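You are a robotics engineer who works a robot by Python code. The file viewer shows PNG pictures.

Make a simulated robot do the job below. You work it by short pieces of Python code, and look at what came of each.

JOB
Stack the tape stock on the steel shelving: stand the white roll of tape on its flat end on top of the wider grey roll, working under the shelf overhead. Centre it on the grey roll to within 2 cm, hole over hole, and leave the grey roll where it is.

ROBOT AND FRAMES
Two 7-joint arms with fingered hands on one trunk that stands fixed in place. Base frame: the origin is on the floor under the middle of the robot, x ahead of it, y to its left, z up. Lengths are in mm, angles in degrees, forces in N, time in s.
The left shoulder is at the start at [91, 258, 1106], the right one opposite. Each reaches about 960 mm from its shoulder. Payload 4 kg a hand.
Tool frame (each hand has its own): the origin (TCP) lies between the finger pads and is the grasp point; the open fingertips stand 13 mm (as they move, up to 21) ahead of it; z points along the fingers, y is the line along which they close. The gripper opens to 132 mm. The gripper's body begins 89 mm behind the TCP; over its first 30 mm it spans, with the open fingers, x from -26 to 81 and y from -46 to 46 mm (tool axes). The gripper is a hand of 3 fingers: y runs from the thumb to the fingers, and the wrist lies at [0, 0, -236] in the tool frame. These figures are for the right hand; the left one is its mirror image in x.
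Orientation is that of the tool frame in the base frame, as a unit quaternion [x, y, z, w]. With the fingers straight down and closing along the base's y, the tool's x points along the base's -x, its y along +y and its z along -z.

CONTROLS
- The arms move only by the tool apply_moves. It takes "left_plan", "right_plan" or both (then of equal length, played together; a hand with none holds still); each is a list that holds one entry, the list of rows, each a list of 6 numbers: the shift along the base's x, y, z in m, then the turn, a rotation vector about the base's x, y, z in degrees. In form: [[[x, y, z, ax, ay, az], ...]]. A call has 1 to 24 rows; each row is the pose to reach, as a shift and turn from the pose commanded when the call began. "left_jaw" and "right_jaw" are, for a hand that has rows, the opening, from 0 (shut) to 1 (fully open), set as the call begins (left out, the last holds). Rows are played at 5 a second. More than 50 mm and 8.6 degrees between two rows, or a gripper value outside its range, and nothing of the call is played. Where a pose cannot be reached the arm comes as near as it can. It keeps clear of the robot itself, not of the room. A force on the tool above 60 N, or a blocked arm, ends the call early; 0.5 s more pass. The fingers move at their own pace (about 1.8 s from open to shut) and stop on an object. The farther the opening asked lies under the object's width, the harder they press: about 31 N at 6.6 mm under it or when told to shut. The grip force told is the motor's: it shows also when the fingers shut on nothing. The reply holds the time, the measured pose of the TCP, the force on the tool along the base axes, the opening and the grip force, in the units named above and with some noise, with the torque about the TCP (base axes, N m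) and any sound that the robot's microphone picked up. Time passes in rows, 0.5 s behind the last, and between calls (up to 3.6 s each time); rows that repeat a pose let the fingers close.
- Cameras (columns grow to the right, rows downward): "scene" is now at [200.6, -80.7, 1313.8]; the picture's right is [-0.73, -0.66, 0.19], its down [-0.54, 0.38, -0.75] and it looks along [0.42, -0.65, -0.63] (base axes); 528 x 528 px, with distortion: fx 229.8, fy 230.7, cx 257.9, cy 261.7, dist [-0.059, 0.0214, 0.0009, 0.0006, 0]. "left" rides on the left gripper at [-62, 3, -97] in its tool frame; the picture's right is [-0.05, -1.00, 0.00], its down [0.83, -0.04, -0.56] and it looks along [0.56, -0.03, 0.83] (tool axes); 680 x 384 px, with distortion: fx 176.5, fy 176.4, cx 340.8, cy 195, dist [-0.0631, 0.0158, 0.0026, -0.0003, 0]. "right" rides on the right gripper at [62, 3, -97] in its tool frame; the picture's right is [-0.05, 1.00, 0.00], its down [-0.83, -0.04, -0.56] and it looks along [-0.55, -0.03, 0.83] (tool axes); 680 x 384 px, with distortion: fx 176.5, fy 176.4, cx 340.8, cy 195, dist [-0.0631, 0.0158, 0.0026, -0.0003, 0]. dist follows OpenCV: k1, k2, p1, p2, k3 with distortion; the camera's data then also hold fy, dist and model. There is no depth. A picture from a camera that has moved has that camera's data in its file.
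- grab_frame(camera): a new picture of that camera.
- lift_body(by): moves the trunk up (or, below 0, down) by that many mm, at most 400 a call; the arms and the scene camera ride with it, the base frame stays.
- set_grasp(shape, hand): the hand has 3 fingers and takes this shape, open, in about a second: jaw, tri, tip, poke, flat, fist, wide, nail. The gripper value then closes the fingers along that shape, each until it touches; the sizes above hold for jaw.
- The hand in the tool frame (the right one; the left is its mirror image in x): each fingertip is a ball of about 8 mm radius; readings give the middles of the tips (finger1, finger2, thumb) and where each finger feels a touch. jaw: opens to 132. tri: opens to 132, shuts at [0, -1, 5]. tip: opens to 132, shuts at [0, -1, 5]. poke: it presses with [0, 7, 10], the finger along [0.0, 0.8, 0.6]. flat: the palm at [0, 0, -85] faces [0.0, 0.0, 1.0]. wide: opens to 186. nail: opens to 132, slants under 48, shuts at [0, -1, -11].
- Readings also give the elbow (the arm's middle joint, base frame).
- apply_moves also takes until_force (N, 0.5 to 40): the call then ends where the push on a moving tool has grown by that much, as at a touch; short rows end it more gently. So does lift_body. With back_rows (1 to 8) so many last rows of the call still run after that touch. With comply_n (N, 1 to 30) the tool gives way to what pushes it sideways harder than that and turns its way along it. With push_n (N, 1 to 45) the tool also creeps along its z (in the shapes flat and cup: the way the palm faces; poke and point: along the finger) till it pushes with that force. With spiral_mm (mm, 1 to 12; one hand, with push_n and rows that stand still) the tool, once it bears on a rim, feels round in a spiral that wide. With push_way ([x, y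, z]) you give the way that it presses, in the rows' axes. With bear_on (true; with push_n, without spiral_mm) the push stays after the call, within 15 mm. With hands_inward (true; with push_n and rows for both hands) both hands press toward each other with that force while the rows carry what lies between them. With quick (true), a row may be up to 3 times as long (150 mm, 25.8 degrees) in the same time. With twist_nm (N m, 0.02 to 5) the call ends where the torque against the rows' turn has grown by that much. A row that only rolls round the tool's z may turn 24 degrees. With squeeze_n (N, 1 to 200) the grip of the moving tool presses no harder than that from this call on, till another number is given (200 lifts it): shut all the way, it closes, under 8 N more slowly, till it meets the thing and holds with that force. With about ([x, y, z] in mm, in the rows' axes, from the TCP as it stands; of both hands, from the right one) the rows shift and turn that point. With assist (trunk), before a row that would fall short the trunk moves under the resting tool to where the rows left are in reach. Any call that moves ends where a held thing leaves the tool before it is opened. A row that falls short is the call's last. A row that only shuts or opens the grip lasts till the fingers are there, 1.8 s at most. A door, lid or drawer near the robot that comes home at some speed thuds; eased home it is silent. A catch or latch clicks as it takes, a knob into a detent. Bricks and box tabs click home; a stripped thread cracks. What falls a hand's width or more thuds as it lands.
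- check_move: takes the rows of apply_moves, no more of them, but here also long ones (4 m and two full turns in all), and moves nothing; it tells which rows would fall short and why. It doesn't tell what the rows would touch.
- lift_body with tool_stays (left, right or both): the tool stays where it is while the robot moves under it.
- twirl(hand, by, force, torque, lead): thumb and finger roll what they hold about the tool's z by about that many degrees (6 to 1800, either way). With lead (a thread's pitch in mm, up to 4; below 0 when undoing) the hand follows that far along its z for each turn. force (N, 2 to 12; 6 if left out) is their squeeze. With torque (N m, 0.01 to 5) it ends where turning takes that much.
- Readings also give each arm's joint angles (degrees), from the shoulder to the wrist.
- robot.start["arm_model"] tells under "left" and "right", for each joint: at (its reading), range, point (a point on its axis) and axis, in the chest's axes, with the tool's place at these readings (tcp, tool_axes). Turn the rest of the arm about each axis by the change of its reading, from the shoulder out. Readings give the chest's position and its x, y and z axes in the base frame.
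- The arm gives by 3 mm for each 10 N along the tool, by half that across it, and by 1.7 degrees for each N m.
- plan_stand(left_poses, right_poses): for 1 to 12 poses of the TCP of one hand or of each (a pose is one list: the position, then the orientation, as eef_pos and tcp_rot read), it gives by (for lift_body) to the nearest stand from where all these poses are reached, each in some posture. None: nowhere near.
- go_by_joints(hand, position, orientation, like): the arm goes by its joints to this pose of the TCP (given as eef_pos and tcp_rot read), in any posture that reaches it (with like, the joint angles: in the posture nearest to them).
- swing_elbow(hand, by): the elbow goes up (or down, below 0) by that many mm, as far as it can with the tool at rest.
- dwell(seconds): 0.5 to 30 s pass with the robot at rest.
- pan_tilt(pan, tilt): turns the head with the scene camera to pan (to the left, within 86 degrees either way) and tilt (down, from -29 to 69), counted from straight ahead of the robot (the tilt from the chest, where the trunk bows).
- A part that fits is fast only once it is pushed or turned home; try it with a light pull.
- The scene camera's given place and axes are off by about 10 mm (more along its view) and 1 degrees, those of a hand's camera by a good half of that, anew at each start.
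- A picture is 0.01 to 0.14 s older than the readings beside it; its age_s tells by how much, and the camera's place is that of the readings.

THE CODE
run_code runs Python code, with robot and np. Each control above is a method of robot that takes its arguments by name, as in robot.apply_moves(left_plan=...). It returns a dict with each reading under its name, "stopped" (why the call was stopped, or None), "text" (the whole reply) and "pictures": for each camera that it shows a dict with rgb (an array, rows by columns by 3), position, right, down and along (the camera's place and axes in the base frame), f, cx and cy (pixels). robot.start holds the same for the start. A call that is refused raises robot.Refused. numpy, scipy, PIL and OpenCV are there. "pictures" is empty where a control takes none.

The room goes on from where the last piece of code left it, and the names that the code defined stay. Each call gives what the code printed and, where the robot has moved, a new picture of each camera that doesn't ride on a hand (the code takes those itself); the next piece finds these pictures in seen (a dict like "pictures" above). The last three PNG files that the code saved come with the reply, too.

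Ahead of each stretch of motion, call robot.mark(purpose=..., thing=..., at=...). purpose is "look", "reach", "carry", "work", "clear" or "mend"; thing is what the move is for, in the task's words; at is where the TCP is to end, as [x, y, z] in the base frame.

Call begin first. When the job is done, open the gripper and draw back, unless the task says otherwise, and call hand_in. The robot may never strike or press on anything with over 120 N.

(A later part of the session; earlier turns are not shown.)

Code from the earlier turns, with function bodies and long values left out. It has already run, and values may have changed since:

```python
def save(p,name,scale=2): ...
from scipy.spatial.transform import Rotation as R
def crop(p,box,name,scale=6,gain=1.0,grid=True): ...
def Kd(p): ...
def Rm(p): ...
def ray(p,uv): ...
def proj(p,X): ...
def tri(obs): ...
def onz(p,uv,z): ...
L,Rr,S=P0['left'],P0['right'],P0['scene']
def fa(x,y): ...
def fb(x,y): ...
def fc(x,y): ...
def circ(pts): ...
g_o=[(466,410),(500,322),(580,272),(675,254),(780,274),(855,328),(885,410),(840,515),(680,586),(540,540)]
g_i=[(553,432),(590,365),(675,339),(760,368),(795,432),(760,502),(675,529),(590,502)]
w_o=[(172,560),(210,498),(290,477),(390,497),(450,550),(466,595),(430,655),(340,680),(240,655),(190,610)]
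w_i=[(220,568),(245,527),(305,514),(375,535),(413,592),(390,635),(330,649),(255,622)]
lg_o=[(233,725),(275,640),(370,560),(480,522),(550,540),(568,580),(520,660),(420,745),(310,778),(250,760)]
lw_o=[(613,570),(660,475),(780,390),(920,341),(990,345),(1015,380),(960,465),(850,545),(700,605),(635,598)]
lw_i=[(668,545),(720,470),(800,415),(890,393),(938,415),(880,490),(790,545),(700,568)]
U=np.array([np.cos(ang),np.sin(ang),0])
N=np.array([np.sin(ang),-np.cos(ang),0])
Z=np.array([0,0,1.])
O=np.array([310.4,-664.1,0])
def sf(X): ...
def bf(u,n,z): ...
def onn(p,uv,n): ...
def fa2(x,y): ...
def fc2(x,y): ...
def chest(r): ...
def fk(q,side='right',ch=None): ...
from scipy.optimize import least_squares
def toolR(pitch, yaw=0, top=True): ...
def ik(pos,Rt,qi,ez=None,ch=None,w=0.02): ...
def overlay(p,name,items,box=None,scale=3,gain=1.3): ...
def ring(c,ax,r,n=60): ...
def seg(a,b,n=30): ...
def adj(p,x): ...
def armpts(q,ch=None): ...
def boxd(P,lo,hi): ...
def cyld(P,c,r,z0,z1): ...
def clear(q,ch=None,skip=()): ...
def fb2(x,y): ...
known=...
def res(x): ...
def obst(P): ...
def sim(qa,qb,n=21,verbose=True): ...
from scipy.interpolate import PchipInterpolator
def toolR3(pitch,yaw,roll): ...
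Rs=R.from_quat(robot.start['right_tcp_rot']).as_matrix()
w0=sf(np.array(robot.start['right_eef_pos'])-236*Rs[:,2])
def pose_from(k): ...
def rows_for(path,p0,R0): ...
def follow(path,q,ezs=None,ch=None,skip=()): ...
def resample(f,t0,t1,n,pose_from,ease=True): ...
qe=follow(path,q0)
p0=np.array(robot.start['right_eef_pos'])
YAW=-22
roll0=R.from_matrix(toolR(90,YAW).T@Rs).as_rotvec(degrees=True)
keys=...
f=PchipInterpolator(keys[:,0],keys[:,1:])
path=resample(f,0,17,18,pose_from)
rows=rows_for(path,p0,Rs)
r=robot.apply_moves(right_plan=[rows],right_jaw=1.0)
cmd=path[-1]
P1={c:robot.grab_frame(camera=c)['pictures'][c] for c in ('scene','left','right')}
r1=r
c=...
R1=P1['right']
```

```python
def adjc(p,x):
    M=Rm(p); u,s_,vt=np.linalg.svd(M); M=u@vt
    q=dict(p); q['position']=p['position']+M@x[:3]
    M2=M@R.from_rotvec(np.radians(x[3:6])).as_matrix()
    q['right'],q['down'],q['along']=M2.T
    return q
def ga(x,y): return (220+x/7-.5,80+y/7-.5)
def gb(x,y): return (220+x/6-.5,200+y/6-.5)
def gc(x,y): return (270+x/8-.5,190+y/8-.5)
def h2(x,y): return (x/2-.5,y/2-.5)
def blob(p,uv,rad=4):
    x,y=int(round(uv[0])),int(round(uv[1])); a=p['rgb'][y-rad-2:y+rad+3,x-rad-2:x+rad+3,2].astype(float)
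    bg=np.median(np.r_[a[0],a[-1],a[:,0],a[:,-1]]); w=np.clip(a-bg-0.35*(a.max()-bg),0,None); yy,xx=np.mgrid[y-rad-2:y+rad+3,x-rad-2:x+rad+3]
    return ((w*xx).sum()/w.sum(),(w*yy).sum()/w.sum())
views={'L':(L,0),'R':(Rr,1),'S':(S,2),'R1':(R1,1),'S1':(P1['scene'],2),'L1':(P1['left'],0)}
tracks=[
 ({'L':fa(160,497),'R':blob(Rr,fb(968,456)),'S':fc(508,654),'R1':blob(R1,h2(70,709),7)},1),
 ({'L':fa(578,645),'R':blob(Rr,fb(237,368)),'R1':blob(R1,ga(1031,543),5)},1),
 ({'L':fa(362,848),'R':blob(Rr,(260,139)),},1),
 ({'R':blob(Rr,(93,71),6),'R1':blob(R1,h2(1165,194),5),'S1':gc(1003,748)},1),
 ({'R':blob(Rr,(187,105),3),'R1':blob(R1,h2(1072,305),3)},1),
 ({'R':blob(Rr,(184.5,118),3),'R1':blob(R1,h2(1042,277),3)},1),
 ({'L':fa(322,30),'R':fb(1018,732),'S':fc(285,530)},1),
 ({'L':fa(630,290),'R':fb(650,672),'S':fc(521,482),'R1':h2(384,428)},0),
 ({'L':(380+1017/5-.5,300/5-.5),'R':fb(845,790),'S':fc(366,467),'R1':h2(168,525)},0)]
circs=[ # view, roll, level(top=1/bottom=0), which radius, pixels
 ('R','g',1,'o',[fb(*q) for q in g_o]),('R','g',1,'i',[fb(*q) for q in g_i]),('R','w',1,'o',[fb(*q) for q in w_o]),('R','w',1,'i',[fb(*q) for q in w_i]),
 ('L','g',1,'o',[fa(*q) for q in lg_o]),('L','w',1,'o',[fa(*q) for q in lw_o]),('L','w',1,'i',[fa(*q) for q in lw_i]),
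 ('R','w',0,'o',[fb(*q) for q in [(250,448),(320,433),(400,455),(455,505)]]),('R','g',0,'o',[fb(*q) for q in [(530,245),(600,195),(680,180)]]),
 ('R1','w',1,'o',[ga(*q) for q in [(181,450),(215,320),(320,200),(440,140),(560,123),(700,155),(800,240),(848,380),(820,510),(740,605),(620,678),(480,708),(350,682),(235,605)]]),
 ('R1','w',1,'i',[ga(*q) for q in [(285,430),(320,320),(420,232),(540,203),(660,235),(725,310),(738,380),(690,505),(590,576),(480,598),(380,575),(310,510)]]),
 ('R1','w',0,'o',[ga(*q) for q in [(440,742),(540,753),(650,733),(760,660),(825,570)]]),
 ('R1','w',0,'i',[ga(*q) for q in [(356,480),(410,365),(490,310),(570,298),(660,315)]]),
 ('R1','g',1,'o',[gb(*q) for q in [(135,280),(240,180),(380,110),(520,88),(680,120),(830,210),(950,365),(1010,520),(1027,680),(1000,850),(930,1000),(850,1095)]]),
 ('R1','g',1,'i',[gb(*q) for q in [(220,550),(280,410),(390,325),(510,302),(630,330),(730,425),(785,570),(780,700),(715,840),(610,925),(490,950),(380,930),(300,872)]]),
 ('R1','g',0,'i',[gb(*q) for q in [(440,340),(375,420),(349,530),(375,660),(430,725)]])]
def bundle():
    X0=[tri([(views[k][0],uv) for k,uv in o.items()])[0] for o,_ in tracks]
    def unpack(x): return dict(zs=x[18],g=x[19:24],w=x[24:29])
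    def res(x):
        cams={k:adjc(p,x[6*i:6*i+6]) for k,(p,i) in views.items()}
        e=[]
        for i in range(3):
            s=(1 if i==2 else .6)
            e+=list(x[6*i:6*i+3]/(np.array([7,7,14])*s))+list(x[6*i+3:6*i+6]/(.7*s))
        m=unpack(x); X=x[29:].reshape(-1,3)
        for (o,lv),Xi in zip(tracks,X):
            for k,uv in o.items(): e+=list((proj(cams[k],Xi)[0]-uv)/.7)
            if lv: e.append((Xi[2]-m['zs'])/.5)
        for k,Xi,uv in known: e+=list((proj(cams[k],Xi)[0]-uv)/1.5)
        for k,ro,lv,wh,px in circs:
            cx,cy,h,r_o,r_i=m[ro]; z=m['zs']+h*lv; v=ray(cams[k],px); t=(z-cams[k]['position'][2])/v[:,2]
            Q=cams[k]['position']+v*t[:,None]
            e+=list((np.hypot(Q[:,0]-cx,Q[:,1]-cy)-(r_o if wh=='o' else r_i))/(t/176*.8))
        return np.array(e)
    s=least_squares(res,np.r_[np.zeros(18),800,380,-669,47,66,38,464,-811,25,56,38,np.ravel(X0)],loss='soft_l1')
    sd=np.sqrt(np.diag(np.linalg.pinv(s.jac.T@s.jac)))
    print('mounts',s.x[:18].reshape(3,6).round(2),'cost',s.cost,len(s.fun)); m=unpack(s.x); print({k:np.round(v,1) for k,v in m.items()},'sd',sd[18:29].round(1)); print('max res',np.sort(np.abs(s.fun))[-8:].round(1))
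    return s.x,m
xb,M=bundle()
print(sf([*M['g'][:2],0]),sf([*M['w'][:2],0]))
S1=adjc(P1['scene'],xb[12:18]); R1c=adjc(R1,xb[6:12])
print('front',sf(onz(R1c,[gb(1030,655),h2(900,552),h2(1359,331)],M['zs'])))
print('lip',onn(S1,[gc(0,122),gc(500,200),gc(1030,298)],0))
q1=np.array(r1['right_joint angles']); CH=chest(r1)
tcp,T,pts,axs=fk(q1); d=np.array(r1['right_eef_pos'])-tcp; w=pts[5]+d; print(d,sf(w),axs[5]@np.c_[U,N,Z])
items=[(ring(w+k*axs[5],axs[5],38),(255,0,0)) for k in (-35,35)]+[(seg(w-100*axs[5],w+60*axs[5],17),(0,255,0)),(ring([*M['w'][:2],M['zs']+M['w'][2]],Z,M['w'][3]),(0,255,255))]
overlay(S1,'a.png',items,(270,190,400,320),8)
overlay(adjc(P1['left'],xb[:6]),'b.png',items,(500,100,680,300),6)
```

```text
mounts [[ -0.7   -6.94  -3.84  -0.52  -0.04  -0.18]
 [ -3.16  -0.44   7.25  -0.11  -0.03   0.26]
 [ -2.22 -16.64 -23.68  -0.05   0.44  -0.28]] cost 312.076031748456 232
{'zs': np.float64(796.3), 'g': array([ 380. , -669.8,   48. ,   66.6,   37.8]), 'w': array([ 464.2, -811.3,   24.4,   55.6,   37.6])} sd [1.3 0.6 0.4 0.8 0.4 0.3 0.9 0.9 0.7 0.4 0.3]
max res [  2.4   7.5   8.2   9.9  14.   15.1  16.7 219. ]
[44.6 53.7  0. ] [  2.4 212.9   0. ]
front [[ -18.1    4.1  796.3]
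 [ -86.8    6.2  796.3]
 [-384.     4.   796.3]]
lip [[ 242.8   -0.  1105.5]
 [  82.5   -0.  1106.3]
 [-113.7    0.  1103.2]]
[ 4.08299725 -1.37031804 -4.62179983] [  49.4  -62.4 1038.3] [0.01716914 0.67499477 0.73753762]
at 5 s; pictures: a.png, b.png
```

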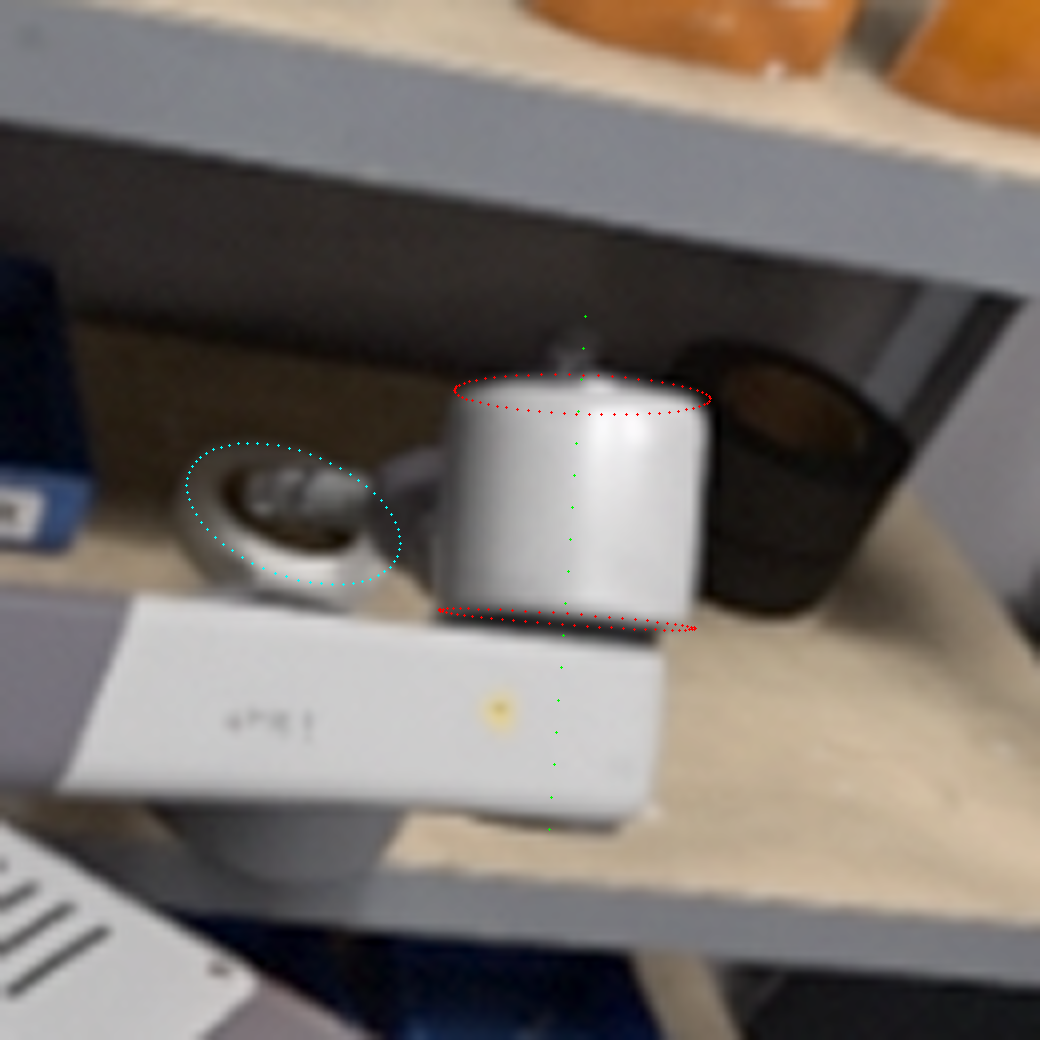

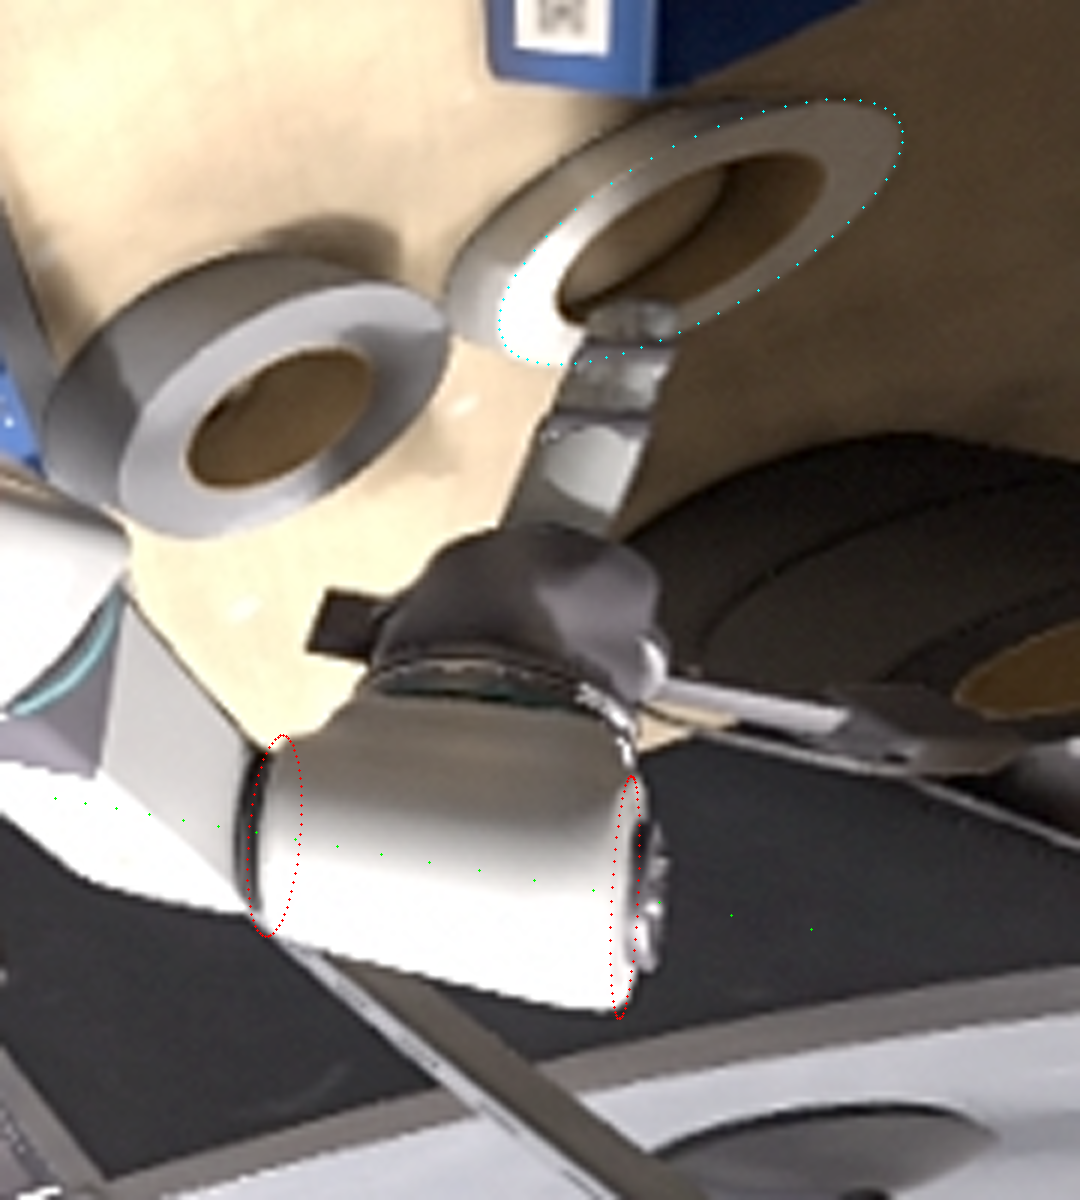

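```python
cams={k:adjc(p,xb[6*i:6*i+6]) for k,(p,i) in views.items()}
for (o,lv),Xi in zip(tracks,xb[29:].reshape(-1,3)):
    print(Xi.round(),{k:(proj(cams[k],Xi)[0]-uv).round(1).tolist() for k,uv in o.items()})
print(proj(cams['R'],onz(cams['R1'],h2(1165,194),796.3)),proj(cams['R'],onz(cams['R1'],h2(1072,305),796.3)),proj(cams['R'],onz(cams['R1'],h2(1042,277),796.3)),proj(cams['R1'],onz(cams['R'],(260,139),796.3)))
```

```text
[ 467. -558.  796.] {'L': [5.7, -11.7], 'R': [-0.8, 10.6], 'S': [-6.9, -5.2], 'R1': [153.3, 9.8]}
[ 377. -826.  796.] {'L': [-0.1, -0.0], 'R': [-0.3, 0.4], 'R1': [0.1, 0.2]}
[ 245. -805.  796.] {'L': [-0.3, -0.0], 'R': [-0.1, 0.1]}
[  130. -1021.   796.] {'R': [0.1, 0.4], 'R1': [0.4, -0.1], 'S1': [0.9, -0.2]}
[ 181. -910.  796.] {'R': [-0.1, -0.1], 'R1': [-0.1, 0.0]}
[ 200. -925.  796.] {'R': [-0.0, -0.1], 'R1': [-0.1, 0.0]}
[ 611. -519.  796.] {'L': [-0.2, -0.2], 'R': [-0.2, 0.4], 'S': [0.3, 0.6]}
[ 534. -688.  812.] {'L': [0.2, -0.1], 'R': [-0.0, 0.3], 'S': [0.1, 0.7], 'R1': [0.1, 0.1]}
[ 620. -602.  812.] {'L': [-0.4, 0.5], 'R': [0.3, -1.1], 'S': [-0.5, -0.0], 'R1': [-0.4, -1.4]}
[[93.90794049 71.58251169]] [[186.61991464 104.92406837]] [[184.71443541 118.3321452 ]] [[471.37362154 210.54152008]]
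at 5 s; pictures: none, as the robot has not moved
```

```python
uvx=tracks[0][0].pop('R1'); print(uvx,proj(cams['R1'],[611,-519,796]))
xb,M=bundle()
print(sf([*M['g'][:2],0]),sf([*M['w'][:2],0]))
R1c=adjc(R1,xb[6:12]); S1=adjc(P1['scene'],xb[12:18])
print('lip',onn(S1,[gc(0,122),gc(500,200),gc(1030,298)],0))
print('bin',sf(onz(R1c,[h2(428,375),h2(382,172)],M['zs'])),sf(onz(R1c,[h2(358,393),h2(325,122)],M['zs']+50)))
t1=np.array(r1['right_eef_pos'])+R.from_quat(r1['right_tcp_rot']).apply(r1['right_fingertips'])
items=[(ring(t,t-R1c['position'],8,30),(255,0,0)) for t in t1]+[(ring([*M[k][:2],M['zs']+M[k][2]],Z,M[k][j]),(0,255,255)) for k in 'gw' for j in (3,4)]
overlay(R1c,'a.png',items,(180,80,520,384),4,1.6)
```

```text
(np.float64(34.787801155565255), np.float64(353.7500272538974)) [[ 40.64260619 348.3843975 ]]
mounts [[ -0.7   -6.84  -3.79  -0.54  -0.05  -0.16]
 [ -3.37  -0.33   7.42  -0.13   0.03   0.45]
 [  1.69 -15.51 -27.8   -0.04   0.26  -0.32]] cost 26.53090737109564 230
{'zs': np.float64(796.6), 'g': array([ 380.2, -669.7,   47.7,   66.6,   37.7]), 'w': array([ 463.8, -811.2,   24.3,   55.5,   37.5])} sd [1.3 0.6 0.4 0.8 0.4 0.3 0.9 0.9 0.6 0.4 0.3]
max res [1.3 1.4 1.4 1.6 1.9 2.  2.  2.2]
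[44.8 53.8  0. ] [  2.2 212.5   0. ]
lip [[ 240.5    0.  1105.8]
 [  79.1    0.  1106.6]
 [-117.9   -0.  1103.5]]
bin [[118.2 207.2 796.6]
 [119.5 394.7 796.6]] [[120.6 180.3 846.6]
 [115.2 375.2 846.6]]
at 5 s; pictures: a.png
```

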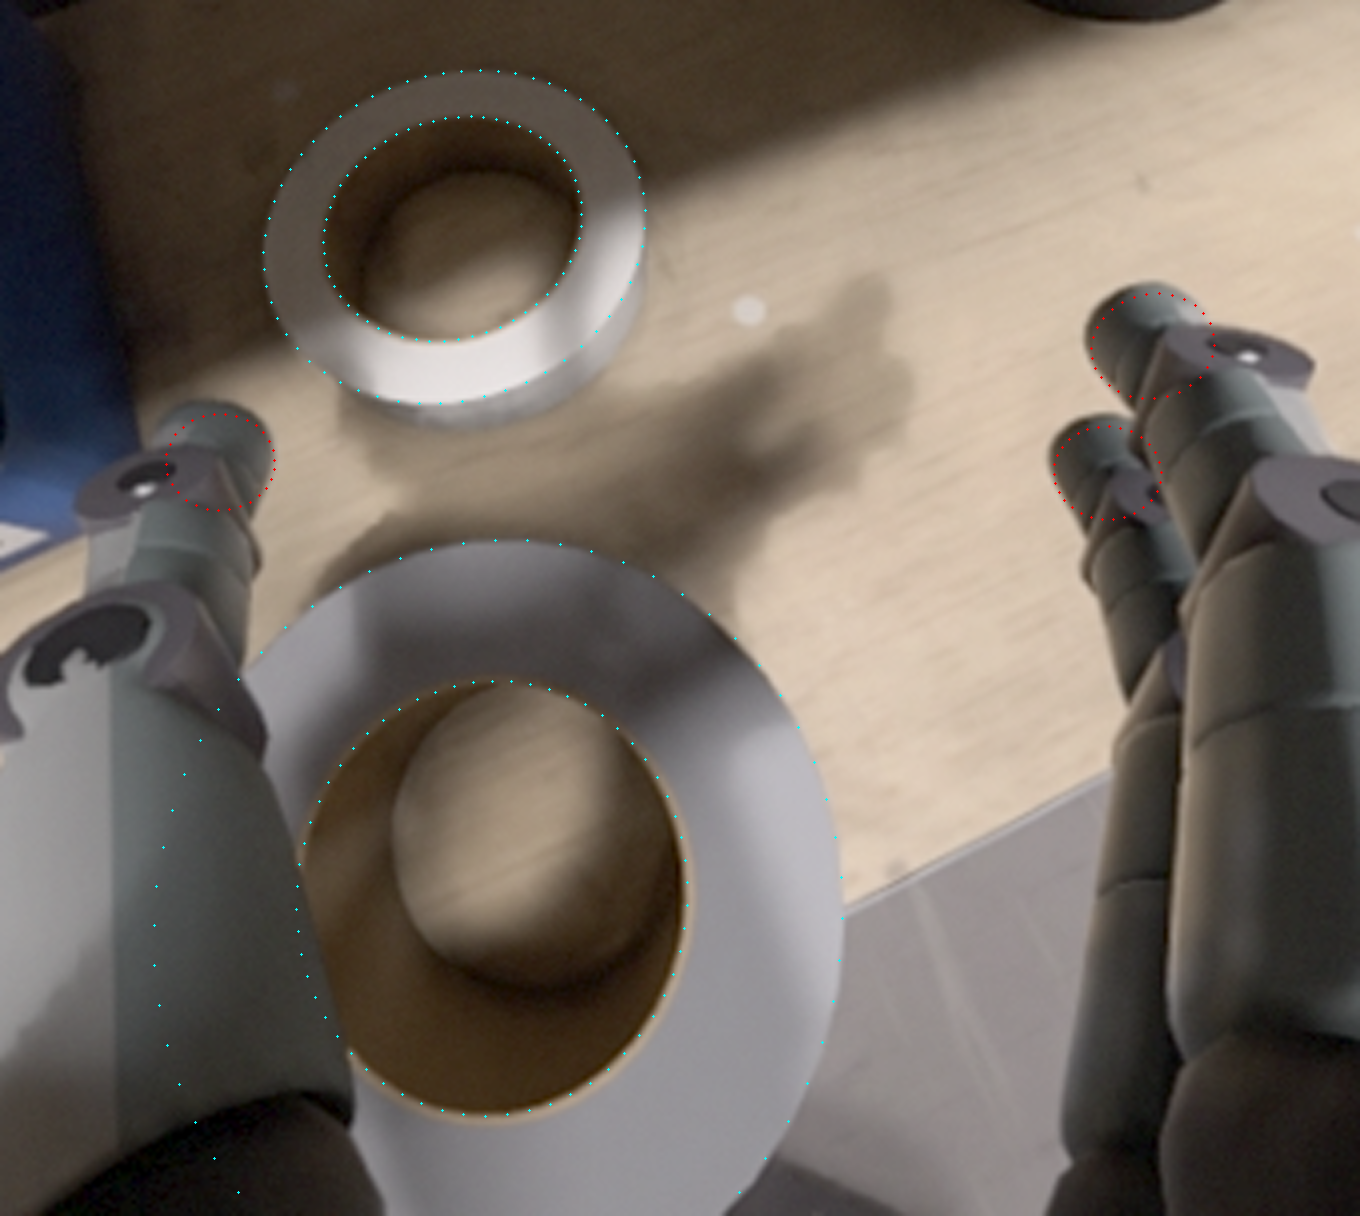

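```python
g=robot.grab_frame(camera='right'); print(g['pictures']['right']['position'],R1['position'],[k for k in g if k!='pictures'])
zs=M['zs']
def armpts(q,ch=None):
    tcp,T,pts,axs=fk(q,ch=ch); w=pts[5]; a6=axs[5]
    out={}
    def cap(a,b,r,n=8): return np.c_[seg(a,b,n),np.full(n,r)]
    out['upper']=cap(pts[2],pts[3],55)
    out['elbow']=cap(pts[3]-40*axs[3],pts[3]+40*axs[3],60,3)
    out['fore']=cap(pts[4],w-65*a6,44,12)
    out['wrist']=np.r_[np.c_[np.r_[ring(w+37*a6,a6,38,24),ring(w-37*a6,a6,38,24),ring(w,a6,38,24)],np.zeros(72)],cap(w,w+100*T[:,2],38,5)]
    H=np.r_[cap([0,-18,-115],[0,18,-115],32,3),cap([60,-22,-105],[60,22,-105],26,3),cap([-45,0,-120],[-20,0,-120],15,2)]
    F=np.r_[cap([12,28,-89],[12,74,5],9),cap([-12,28,-89],[-12,74,5],9),cap([0,-28,-89],[0,-75,4],9)]
    for k,A in (('hand',H),('fing',F)): out[k]=np.c_[A[:,:3]@T.T+tcp,A[:,3]]
    return out
def obst(P):
    return {'upper':boxd(P,[-440,-3,1103],[445,400,1150]),'shelf':boxd(P,[-440,-3,755],[445,400,zs]),
     'postL':boxd(P,[400,-8,0],[445,35,1900]),'grey':cyld(P,[45,54],67,zs,zs+48),'white':cyld(P,[2.2,212.5],55.5,zs,zs+24.3),'bin':boxd(P,[115,176,zs],[285,395,850]),'black':cyld(P,[-267,251],75,800,900),'bags':boxd(P,[-400,20,1145],[400,400,1350])}
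PIT=53; YG=-22
Rg=toolR(PIT,YG)
cw=np.array([*M['w'][:2],zs+10+12*np.cos(np.radians(PIT))])
pg=cw-9.2*Rg[:,2]+0.4*Rg[:,1]; print('grasp',pg,sf(pg))
def pose5(k): return bf(*k[:3]),toolR(k[3],k[4])
sp=lambda p:np.array([(p-O)@U,(p-O)@N,p[2]])
keys=np.array([[0,*sp(cmd[0]),40,-22],[1,*sp(pg-55*Rg[:,2]+np.array([0,0,-2])),46,-22],[1.7,*sp(pg-20*Rg[:,2]),51.5,-22],[2.1,*sp(pg),PIT,YG]])
f=PchipInterpolator(keys[:,0],keys[:,1:])
path=resample(f,0,2.1,10,pose5)
rows=rows_for(path,*cmd)
qg=follow(path,q1)
print(robot.check_move(right_plan=[rows])['text'])
```

```text
[ 357.8 -720.7  998.3] [ 357.8 -720.7  998.3] ['stopped', 'text', 'taken']
grasp [ 461.20223305 -806.33165234  821.12150981] [  3.9 207.3 821.1]
max step [17.   2.2]
1 [-10.8 115.6 883.2] [  99.  -11.  107.  127.  153.   54. -163.] 0.0 elb [ 428. -225. 1069.] {'upper': (43, 'wrist'), 'shelf': (65, 'fing'), 'grey': (36, 'fing'), 'white': (58, 'fing'), 'bin': (62, 'fing')}
2 [ -2.4 130.1 880.5] [ 100.  -10.  107.  125.  150.   53. -161.] 0.0 elb [ 429. -227. 1074.] {'upper': (30, 'wrist'), 'shelf': (63, 'fing'), 'grey': (43, 'fing'), 'white': (54, 'fing'), 'bin': (49, 'fing')}
3 [  5.3 144.5 876.9] [ 101.  -10.  107.  122.  147.   51. -159.] 0.0 elb [ 430. -231. 1080.] {'upper': (19, 'wrist'), 'shelf': (59, 'fing'), 'grey': (40, 'fing'), 'white': (50, 'fing'), 'bin': (39, 'fing'), 'bags': (66, 'wrist')}
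4 [ 11.8 158.6 872.2] [ 102.   -9.  106.  119.  143.   49. -157.] 0.0 elb [ 430. -237. 1085.] {'upper': (15, 'wrist'), 'shelf': (55, 'fing'), 'grey': (39, 'fing'), 'white': (46, 'fing'), 'bin': (31, 'fing'), 'bags': (59, 'wrist')}
5 [ 15.8 171.8 866. ] [ 103.   -7.  107.  116.  140.   48. -154.] 0.0 elb [ 431. -246. 1089.] {'upper': (16, 'wrist'), 'shelf': (48, 'fing'), 'grey': (38, 'fing'), 'white': (39, 'fing'), 'bin': (24, 'fing'), 'bags': (58, 'wrist')}
6 [ 15.5 182.2 857.9] [ 103.   -5.  107.  113.  136.   48. -152.] 0.0 elb [ 431. -258. 1093.] {'upper': (19, 'wrist'), 'shelf': (41, 'fing'), 'grey': (38, 'fing'), 'white': (28, 'fing'), 'bin': (22, 'fing'), 'bags': (61, 'wrist')}
7 [ 12.3 189.  848.4] [ 104.   -3.  107.  111.  132.   48. -151.] 0.0 elb [ 431. -272. 1096.] {'upper': (23, 'wrist'), 'shelf': (31, 'fing'), 'grey': (38, 'fing'), 'white': (20, 'fing'), 'bin': (25, 'fing'), 'bags': (65, 'wrist')}
8 [  8.5 195.9 837.3] [ 104.   -0.  107.  108.  130.   48. -149.] 0.0 elb [ 430. -285. 1096.] {'upper': (29, 'wrist'), 'shelf': (20, 'fing'), 'grey': (38, 'fing'), 'white': (14, 'fing'), 'bin': (29, 'fing')}
9 [  5.6 203.1 827.2] [ 104.    1.  108.  105.  128.   48. -148.] 0.0 elb [ 429. -296. 1093.] {'upper': (37, 'wrist'), 'shelf': (10, 'fing'), 'grey': (36, 'hand'), 'white': (9, 'fing'), 'bin': (32, 'fing')}
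10 [  3.9 207.3 821.1] [ 103.    2.  108.  104.  128.   48. -147.] 0.0 elb [ 428. -302. 1091.] {'upper': (42, 'wrist'), 'shelf': (4, 'fing'), 'grey': (30, 'hand'), 'white': (6, 'fing'), 'bin': (34, 'fing')}
every row is in reach
right fingertips at the last pose, as now bent (base frame): [[397.0, -847.0, 827.0], [390.0, -830.0, 812.0], [530.0, -778.0, 821.0]]
at 5 s; pictures: scene
```

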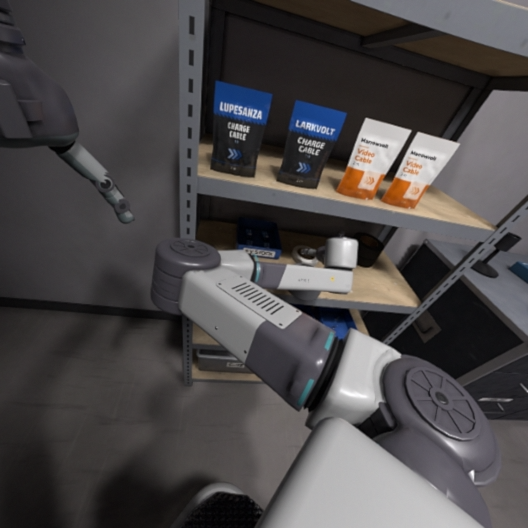

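```python
hd=np.array([Rg[0,2],Rg[1,2],0]);hd/=np.linalg.norm(hd)
keys=np.array([[0,*sp(cmd[0]),40,-22],[1,*sp(pg-38*hd+np.array([0,0,36])),43.5,-22],[1.7,*sp(pg-13*hd+np.array([0,0,14])),50.5,-22],[2.1,*sp(pg),PIT,YG]])
f=PchipInterpolator(keys[:,0],keys[:,1:])
path=resample(f,0,2.1,10,pose5)
rows=rows_for(path,*cmd)
qg=follow(path,q1)
robot.mark(purpose='reach',thing='white roll of tape',at=[float(v) for v in pg.round()])
r=robot.apply_moves(right_plan=[rows])
cmd=path[-1]; r2=r
def show(r):
    print('\n'.join(l for l in r['text'].split('\n') if not l.startswith('left_')))
    print('aim',cmd[0].round(1),'err',(np.array(r['right_eef_pos'])-cmd[0]).round(1),'rot err',R.from_matrix(R.from_quat(r['right_tcp_rot']).as_matrix()@cmd[1].T).as_rotvec(degrees=True).round(2))
show(r)
P2={c:robot.grab_frame(camera=c)['pictures'][c] for c in ('scene','left','right')}
def rolls(): return [(ring([*M[k][:2],M['zs']+M[k][2]],Z,M[k][j]),(0,255,255)) for k in 'gw' for j in (3,4)]
overlay(adjc(P2['right'],xb[6:12]),'a.png',rolls(),(160,60,520,384),4,1.8)
crop(P2['left'],(500,60,680,260),'b.png',6,1.5)
crop(P2['scene'],(240,170,400,320),'c.png',7,1.5)
```

```text
max step [18.   2.6]
1 [-10.  115.4 881.9] [  99.  -11.  107.  127.  154.   54. -163.] 0.0 elb [ 428. -224. 1067.] {'upper': (46, 'wrist'), 'shelf': (64, 'fing'), 'grey': (35, 'fing'), 'white': (57, 'fing'), 'bin': (61, 'fing')}
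2 [ -0.2 129.7 877.1] [  99.  -11.  107.  125.  152.   52. -161.] 0.0 elb [ 428. -223. 1068.] {'upper': (37, 'wrist'), 'shelf': (59, 'fing'), 'grey': (39, 'fing'), 'white': (52, 'fing'), 'bin': (46, 'fing')}
3 [  8.5 144.1 871.6] [ 100.  -11.  107.  122.  150.   50. -160.] 0.0 elb [ 428. -225. 1071.] {'upper': (29, 'wrist'), 'shelf': (54, 'fing'), 'grey': (34, 'fing'), 'white': (47, 'fing'), 'bin': (34, 'fing')}
4 [ 15.2 158.4 865. ] [ 100.  -10.  107.  119.  147.   48. -158.] 0.0 elb [ 429. -230. 1074.] {'upper': (27, 'wrist'), 'shelf': (47, 'fing'), 'grey': (31, 'fing'), 'white': (42, 'fing'), 'bin': (25, 'fing')}
5 [ 18.1 172.  857.1] [ 101.   -8.  108.  116.  144.   47. -156.] 0.0 elb [ 430. -240. 1077.] {'upper': (30, 'wrist'), 'shelf': (39, 'fing'), 'grey': (29, 'fing'), 'white': (32, 'fing'), 'bin': (20, 'fing')}
6 [ 16.  181.6 849.4] [ 102.   -6.  108.  113.  140.   47. -154.] 0.0 elb [ 431. -254. 1083.] {'upper': (32, 'wrist'), 'shelf': (32, 'fing'), 'grey': (30, 'fing'), 'white': (23, 'fing'), 'bin': (22, 'fing')}
7 [ 12.3 188.4 842.5] [ 103.   -3.  108.  111.  136.   47. -152.] 0.0 elb [ 431. -269. 1089.] {'upper': (32, 'wrist'), 'shelf': (25, 'fing'), 'grey': (33, 'fing'), 'white': (18, 'fing'), 'bin': (25, 'fing')}
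8 [  8.5 195.9 834.4] [ 103.   -1.  108.  108.  131.   47. -150.] 0.0 elb [ 430. -284. 1093.] {'upper': (34, 'wrist'), 'shelf': (17, 'fing'), 'grey': (35, 'fing'), 'white': (14, 'fing'), 'bin': (29, 'fing')}
9 [  5.6 203.1 826.2] [ 104.    1.  108.  105.  129.   47. -148.] 0.0 elb [ 429. -296. 1093.] {'upper': (38, 'wrist'), 'shelf': (9, 'fing'), 'grey': (34, 'hand'), 'white': (8, 'fing'), 'bin': (32, 'fing')}
10 [  3.9 207.3 821.1] [ 103.    2.  108.  104.  127.   47. -148.] 0.0 elb [ 428. -302. 1092.] {'upper': (42, 'wrist'), 'shelf': (4, 'fing'), 'grey': (30, 'hand'), 'white': (6, 'fing'), 'bin': (34, 'fing')}
time: 7.3
right_eef_pos: [460.6, -806.5, 823.5]
right_tcp_rot: [0.794, -0.519, 0.266, 0.173]
right_contact_force: [0.1, 1.0, 0.0]
right_moment: [0.0, -0.02, 0.01]
right_grip_width: 131.9
right_grip_force: 0.1
right_shape: jaw
right_fingertips: [[12.0, 74.0, 4.8], [-11.7, 74.1, 4.9], [0.2, -74.8, 3.9]]
right_joint angles: [97.0, 0.9, 102.7, 105.1, 130.3, 54.4, -143.6]
right_elbow: [428.6, -295.4, 1055.9]
right joints allow a turn about the tool's z of: [360.0, -70.0]
trunk travel left (down, up): [-150.0, 312.0]
chest position: [58.3, -2.0, 1114.0]
chest axes: [[0.9679, 0.0005, -0.2514], [0.0, 1.0, 0.0019], [0.2514, -0.0019, 0.9679]]
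head pan, tilt: [-48.7, 30.4]
aim [ 461.2 -806.3  821.1] err [-0.6 -0.2  2.4] rot err [ 0.04 -0.07  0.09]
at 7 s; pictures: scene, a.png, b.png, c.png
```

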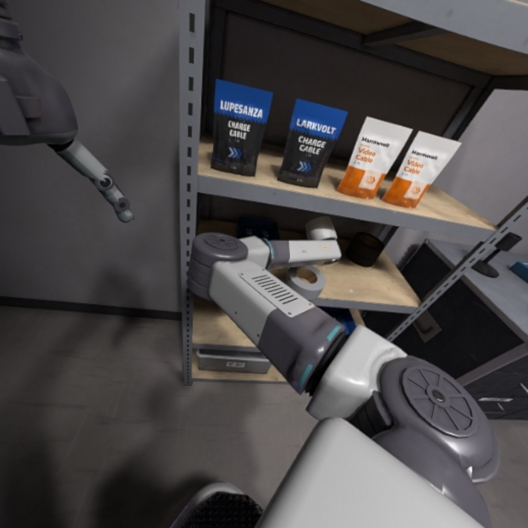

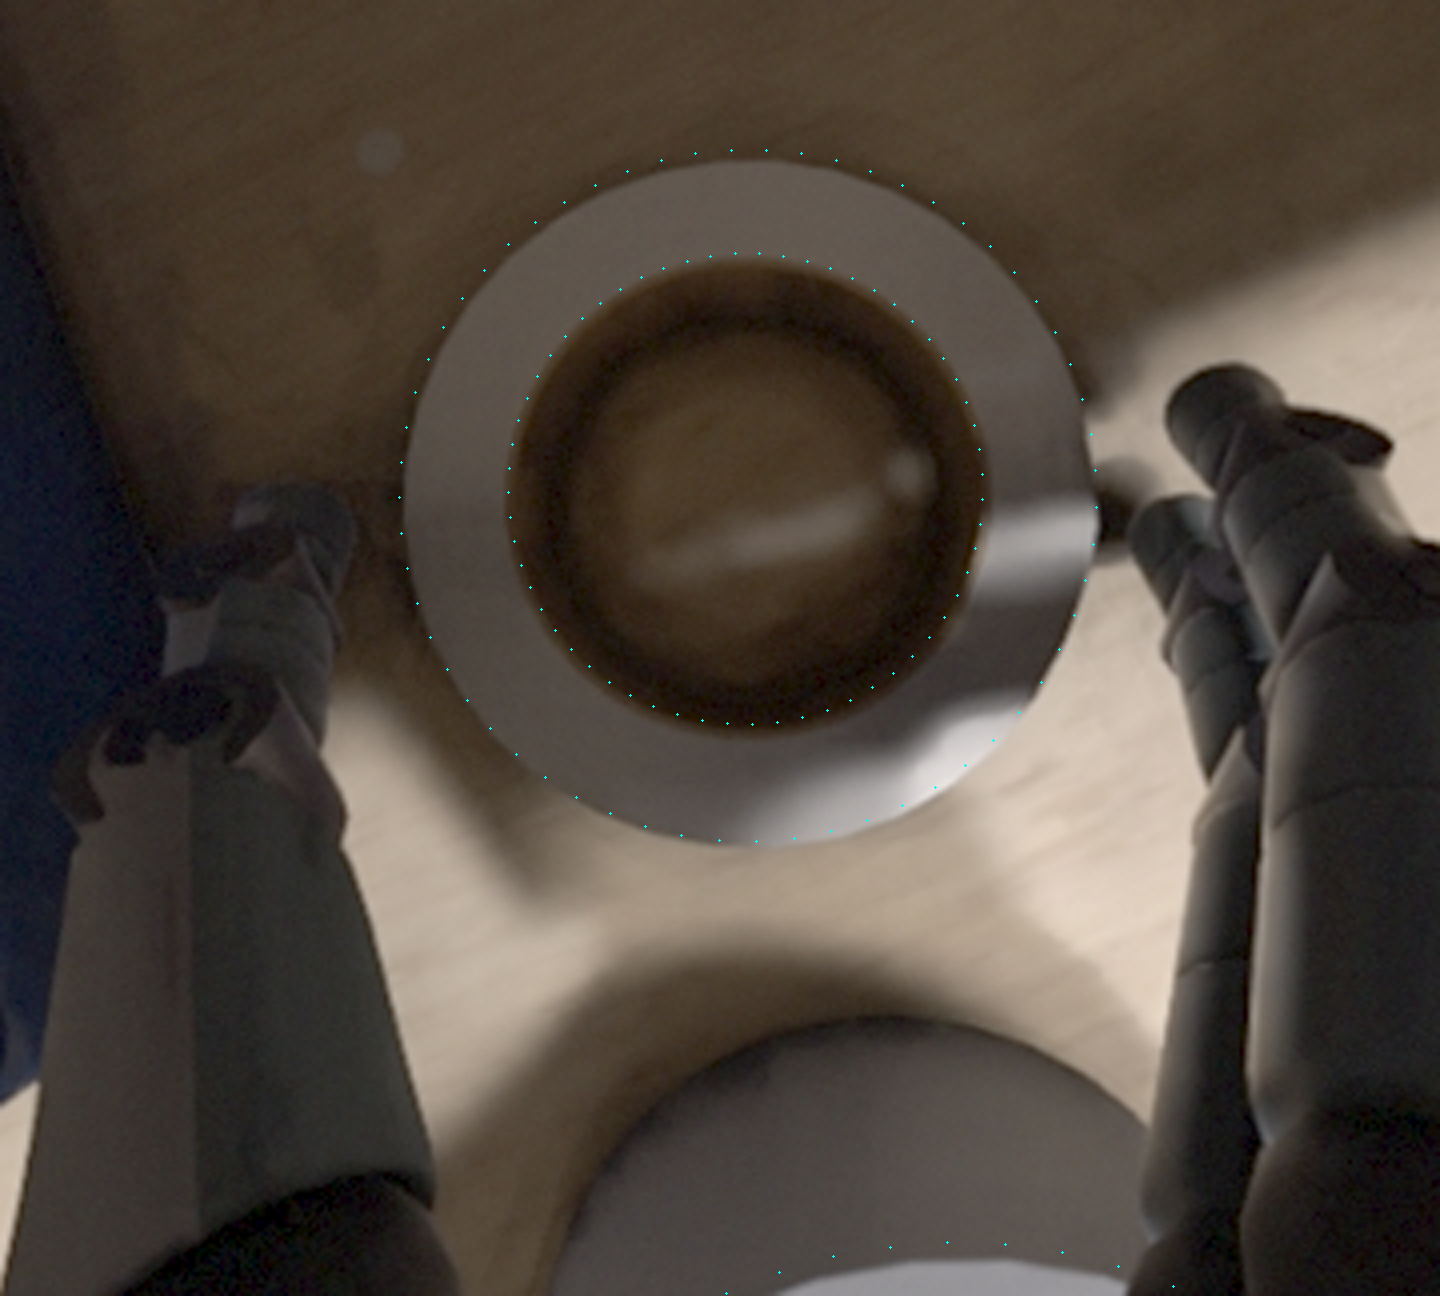

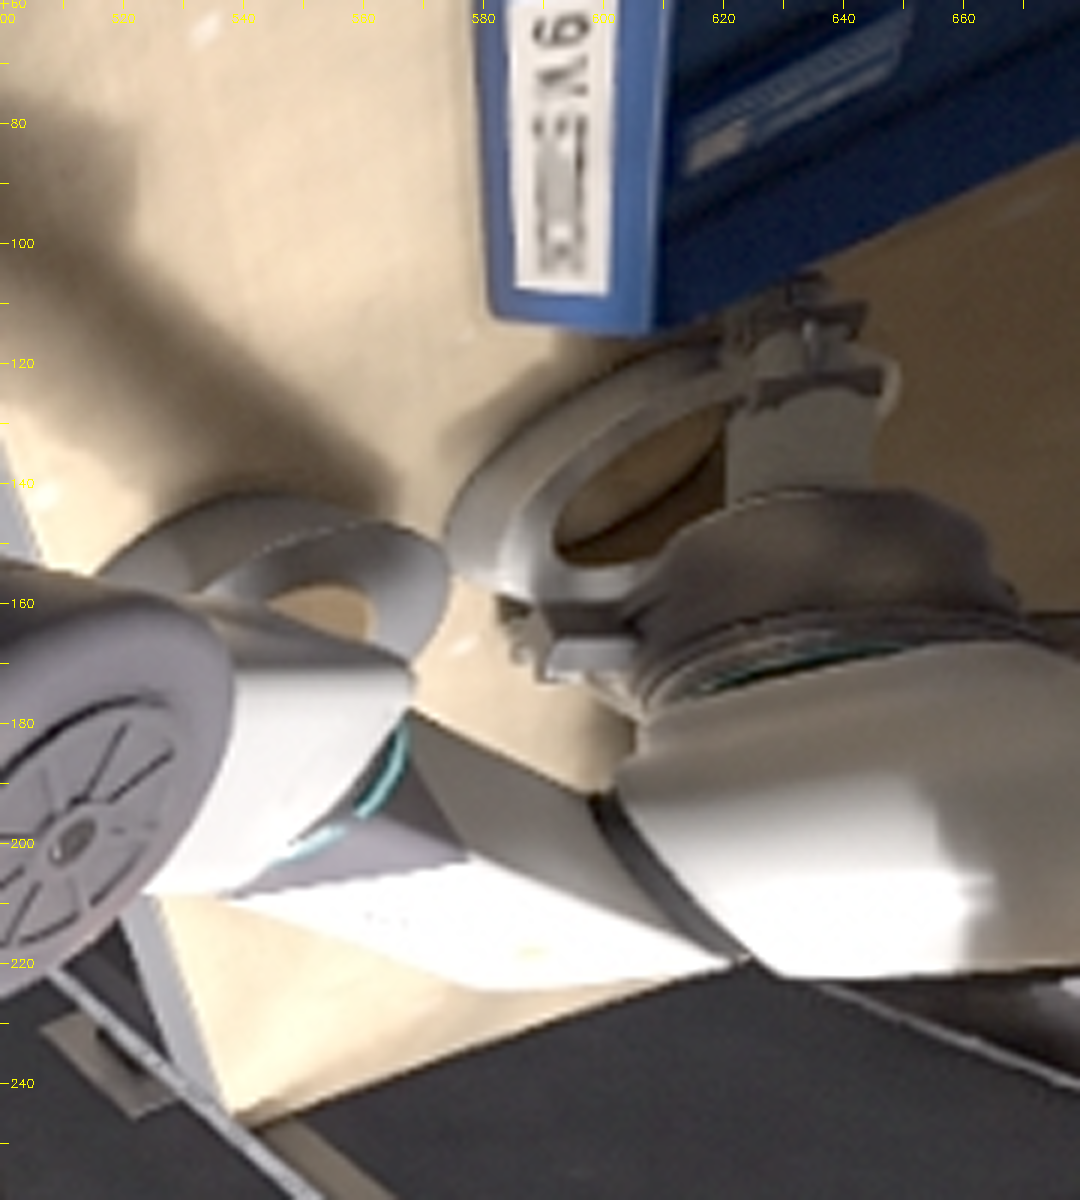

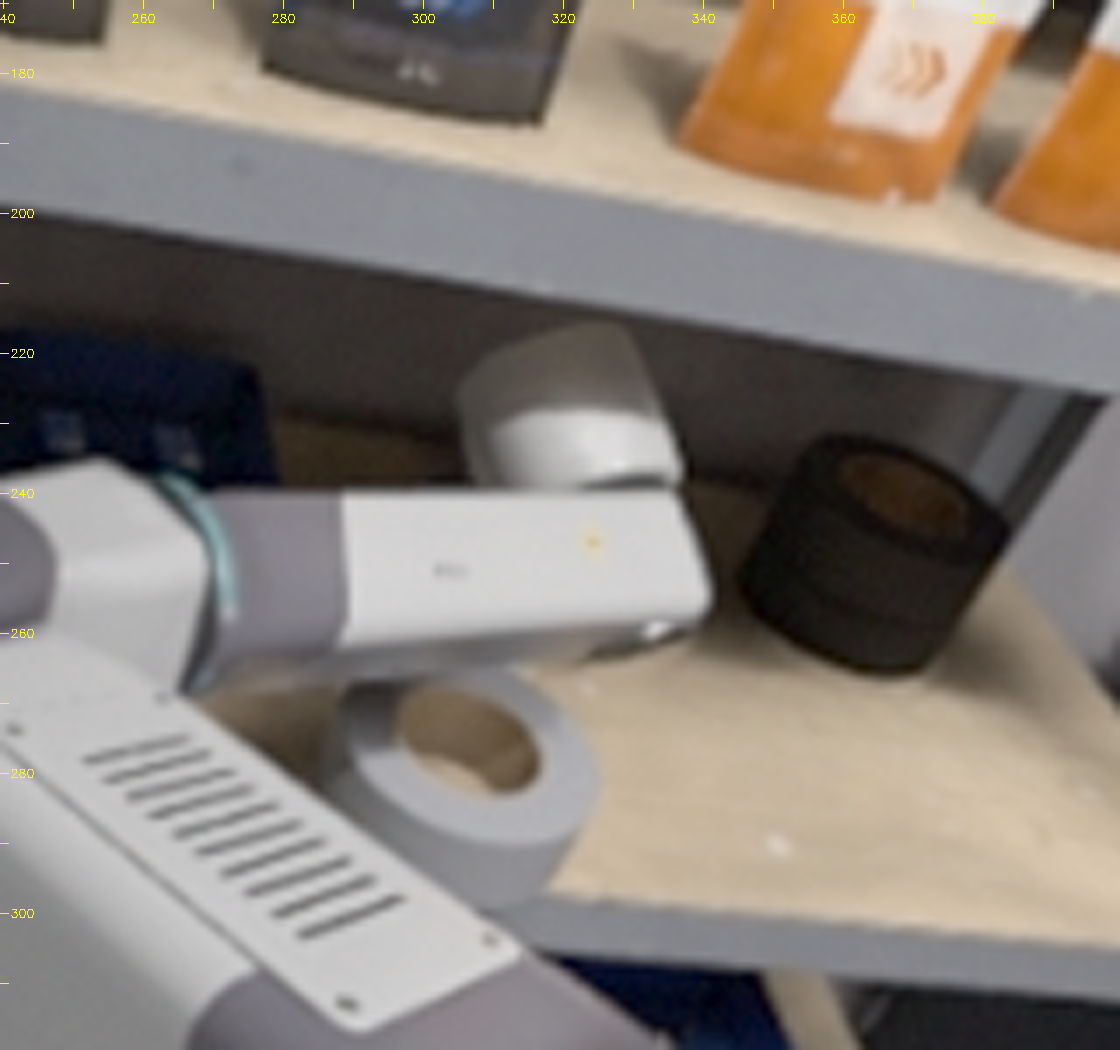

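```python
def edge_ring(p,c,rad,n=48,win=3.0,tmask=None,sign=0):
    # subpixel edge search along the radial direction of a predicted horizontal circle
    from scipy.ndimage import map_coordinates,gaussian_filter
    g=gaussian_filter(np.log(p['rgb'].astype(float)+8),(0.7,0.7,0)); out=[]
    for a in np.linspace(0,2*np.pi,n,endpoint=False):
        d=np.array([np.cos(a),np.sin(a),0]); rr=np.linspace(-win,win,41)
        uv=proj(p,np.array(c)+(rad+rr)[:,None]*d)
        if not np.isfinite(uv).all() or uv[:,0].min()<2 or uv[:,1].min()<2 or uv[:,0].max()>g.shape[1]-3 or uv[:,1].max()>g.shape[0]-3: continue
        v=np.stack([map_coordinates(g[...,k],[uv[:,1],uv[:,0]],order=1) for k in range(3)],1); v=np.exp(v)
        gr=np.linalg.norm(v[6:]-v[:-6],axis=1); i=gr.argmax()
        if 1<i<len(gr)-2 and gr[i]>6: out.append(tuple(uv[i+3]))
    return out
R2=P2['right']; R2c=adjc(R2,xb[6:12])
eo=edge_ring(R2c,[*M['w'][:2],zs+M['w'][2]],M['w'][3],32,4)
print(len(eo),circ(onz(R2c,eo,zs+M['w'][2])))
def ha(x,y): return (160+x/4-.5,60+y/4-.5)
views['R2']=(R2,1)
circs+= [('R2','w',1,'o',eo),('R2','g',1,'o',[ha(*q) for q in [(790,1291),(870,1268),(960,1260),(1050,1264),(1120,1279)]]),('R2','g',0,'o',[ha(*q) for q in [(570,1220),(660,1105),(770,1040),(890,1016),(1020,1040),(1120,1108)]])]
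tracks.append(({'R1':ga(220,158),'R2':ha(379,152)},1))
xb,M=bundle(); zs=M['zs']
t2=np.array(r2['right_eef_pos'])+R.from_quat(r2['right_tcp_rot']).apply(r2['right_fingertips']); print('tips above shelf',t2[:,2]-zs)
cw=np.array([*M['w'][:2],zs+10+12*np.cos(np.radians(PIT))]); pg2=cw-9.2*Rg[:,2]+0.4*Rg[:,1]; print('want',pg2,'delta',pg2-r2['right_eef_pos'])
```

```text
29 (array([ 462.9, -809.9]), np.float64(54.9), array([-0.1, -0. , -0.1, -0. ,  0.1, -0. ,  0.1, -0.2,  0.1, -0.1, -0.2,  0.2,  0.1, -0.1, -0. ,  0. , -0. ,  0.2,  0.1, -0.1, -0.2, -0.2, -0.1,  0.1,  0. ,
        0. ,  0.2, -0. ,  0.1]))
mounts [[ -0.76  -7.12  -3.56  -0.71   0.01  -0.1 ]
 [ -3.61  -0.07   5.65  -0.18   0.14   0.23]
 [  1.95 -15.95 -27.81  -0.04   0.28  -0.47]] cost 36.87947881054855 275
{'zs': np.float64(799.5), 'g': array([ 379.1, -669.3,   47.6,   66. ,   37.4]), 'w': array([ 462.6, -809.4,   23.9,   54.6,   37.2])} sd [1.1 0.6 0.5 0.5 0.2 0.2 0.7 0.4 0.6 0.3 0.3]
max res [1.7 1.7 1.8 1.8 1.8 2.  2.3 2.5]
tips above shelf [27.32429641 12.98418534 21.14902529]
want [ 460.04127907 -804.50017075  824.02897805] delta [-0.55872093  1.99982925  0.52897805]
at 7 s; pictures: none, as the robot has not moved
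```

```python
tgt=(cmd[0]+np.array([-0.6,1.8,0]),cmd[1])
rows=rows_for([tgt]*4,*cmd)
robot.mark(purpose='reach',thing='white roll of tape',at=[float(v) for v in pg2.round()])
r=robot.apply_moves(right_plan=[rows],right_jaw=0.0,squeeze_n=18)
cmd=tgt; r3=r; show(r)
P3={c:robot.grab_frame(camera=c)['pictures'][c] for c in ('right',)}
overlay(adjc(P3['right'],xb[6:12]),'a.png',rolls(),(160,60,520,384),4,1.8)
t3=np.array(r['right_eef_pos'])+R.from_quat(r['right_tcp_rot']).apply(r['right_fingertips']); print('tips above shelf',t3[:,2]-zs,np.linalg.norm(t3[:,:2]-M['w'][:2],axis=1))
```

```text
max step [1.9 0. ]
time: 8.5
right_eef_pos: [459.3, -805.0, 823.7]
right_tcp_rot: [0.794, -0.518, 0.267, 0.172]
right_contact_force: [-0.6, 0.5, 0.0]
right_mean force: [0.28, -0.05, -0.03]
right_moment: [0.0, 0.0, 0.01]
right_grip_width: 109.0
right_grip_force: 0.0
right_shape: jaw
right_fingertips: [[12.2, 59.9, 5.8], [-11.8, 59.3, 6.5], [0.0, -63.5, 4.8]]
right_joint angles: [96.9, 0.6, 102.8, 105.5, 130.5, 54.4, -143.7]
right_elbow: [425.0, -293.8, 1056.1]
right joints allow a turn about the tool's z of: [360.0, -70.0]
trunk travel left (down, up): [-150.0, 312.0]
chest position: [58.3, -2.0, 1114.0]
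chest axes: [[0.9679, 0.0005, -0.2513], [0.0, 1.0, 0.0019], [0.2513, -0.0018, 0.9679]]
head pan, tilt: [-48.7, 30.4]
aim [ 460.6 -804.5  821.1] err [-1.3 -0.5  2.6] rot err [ 0.04 -0.2   0.23]
tips above shelf [26.7519073  11.73744969 20.62979228] [61.66906817 61.48588699 62.30453892]
at 8 s; pictures: scene, a.png
```

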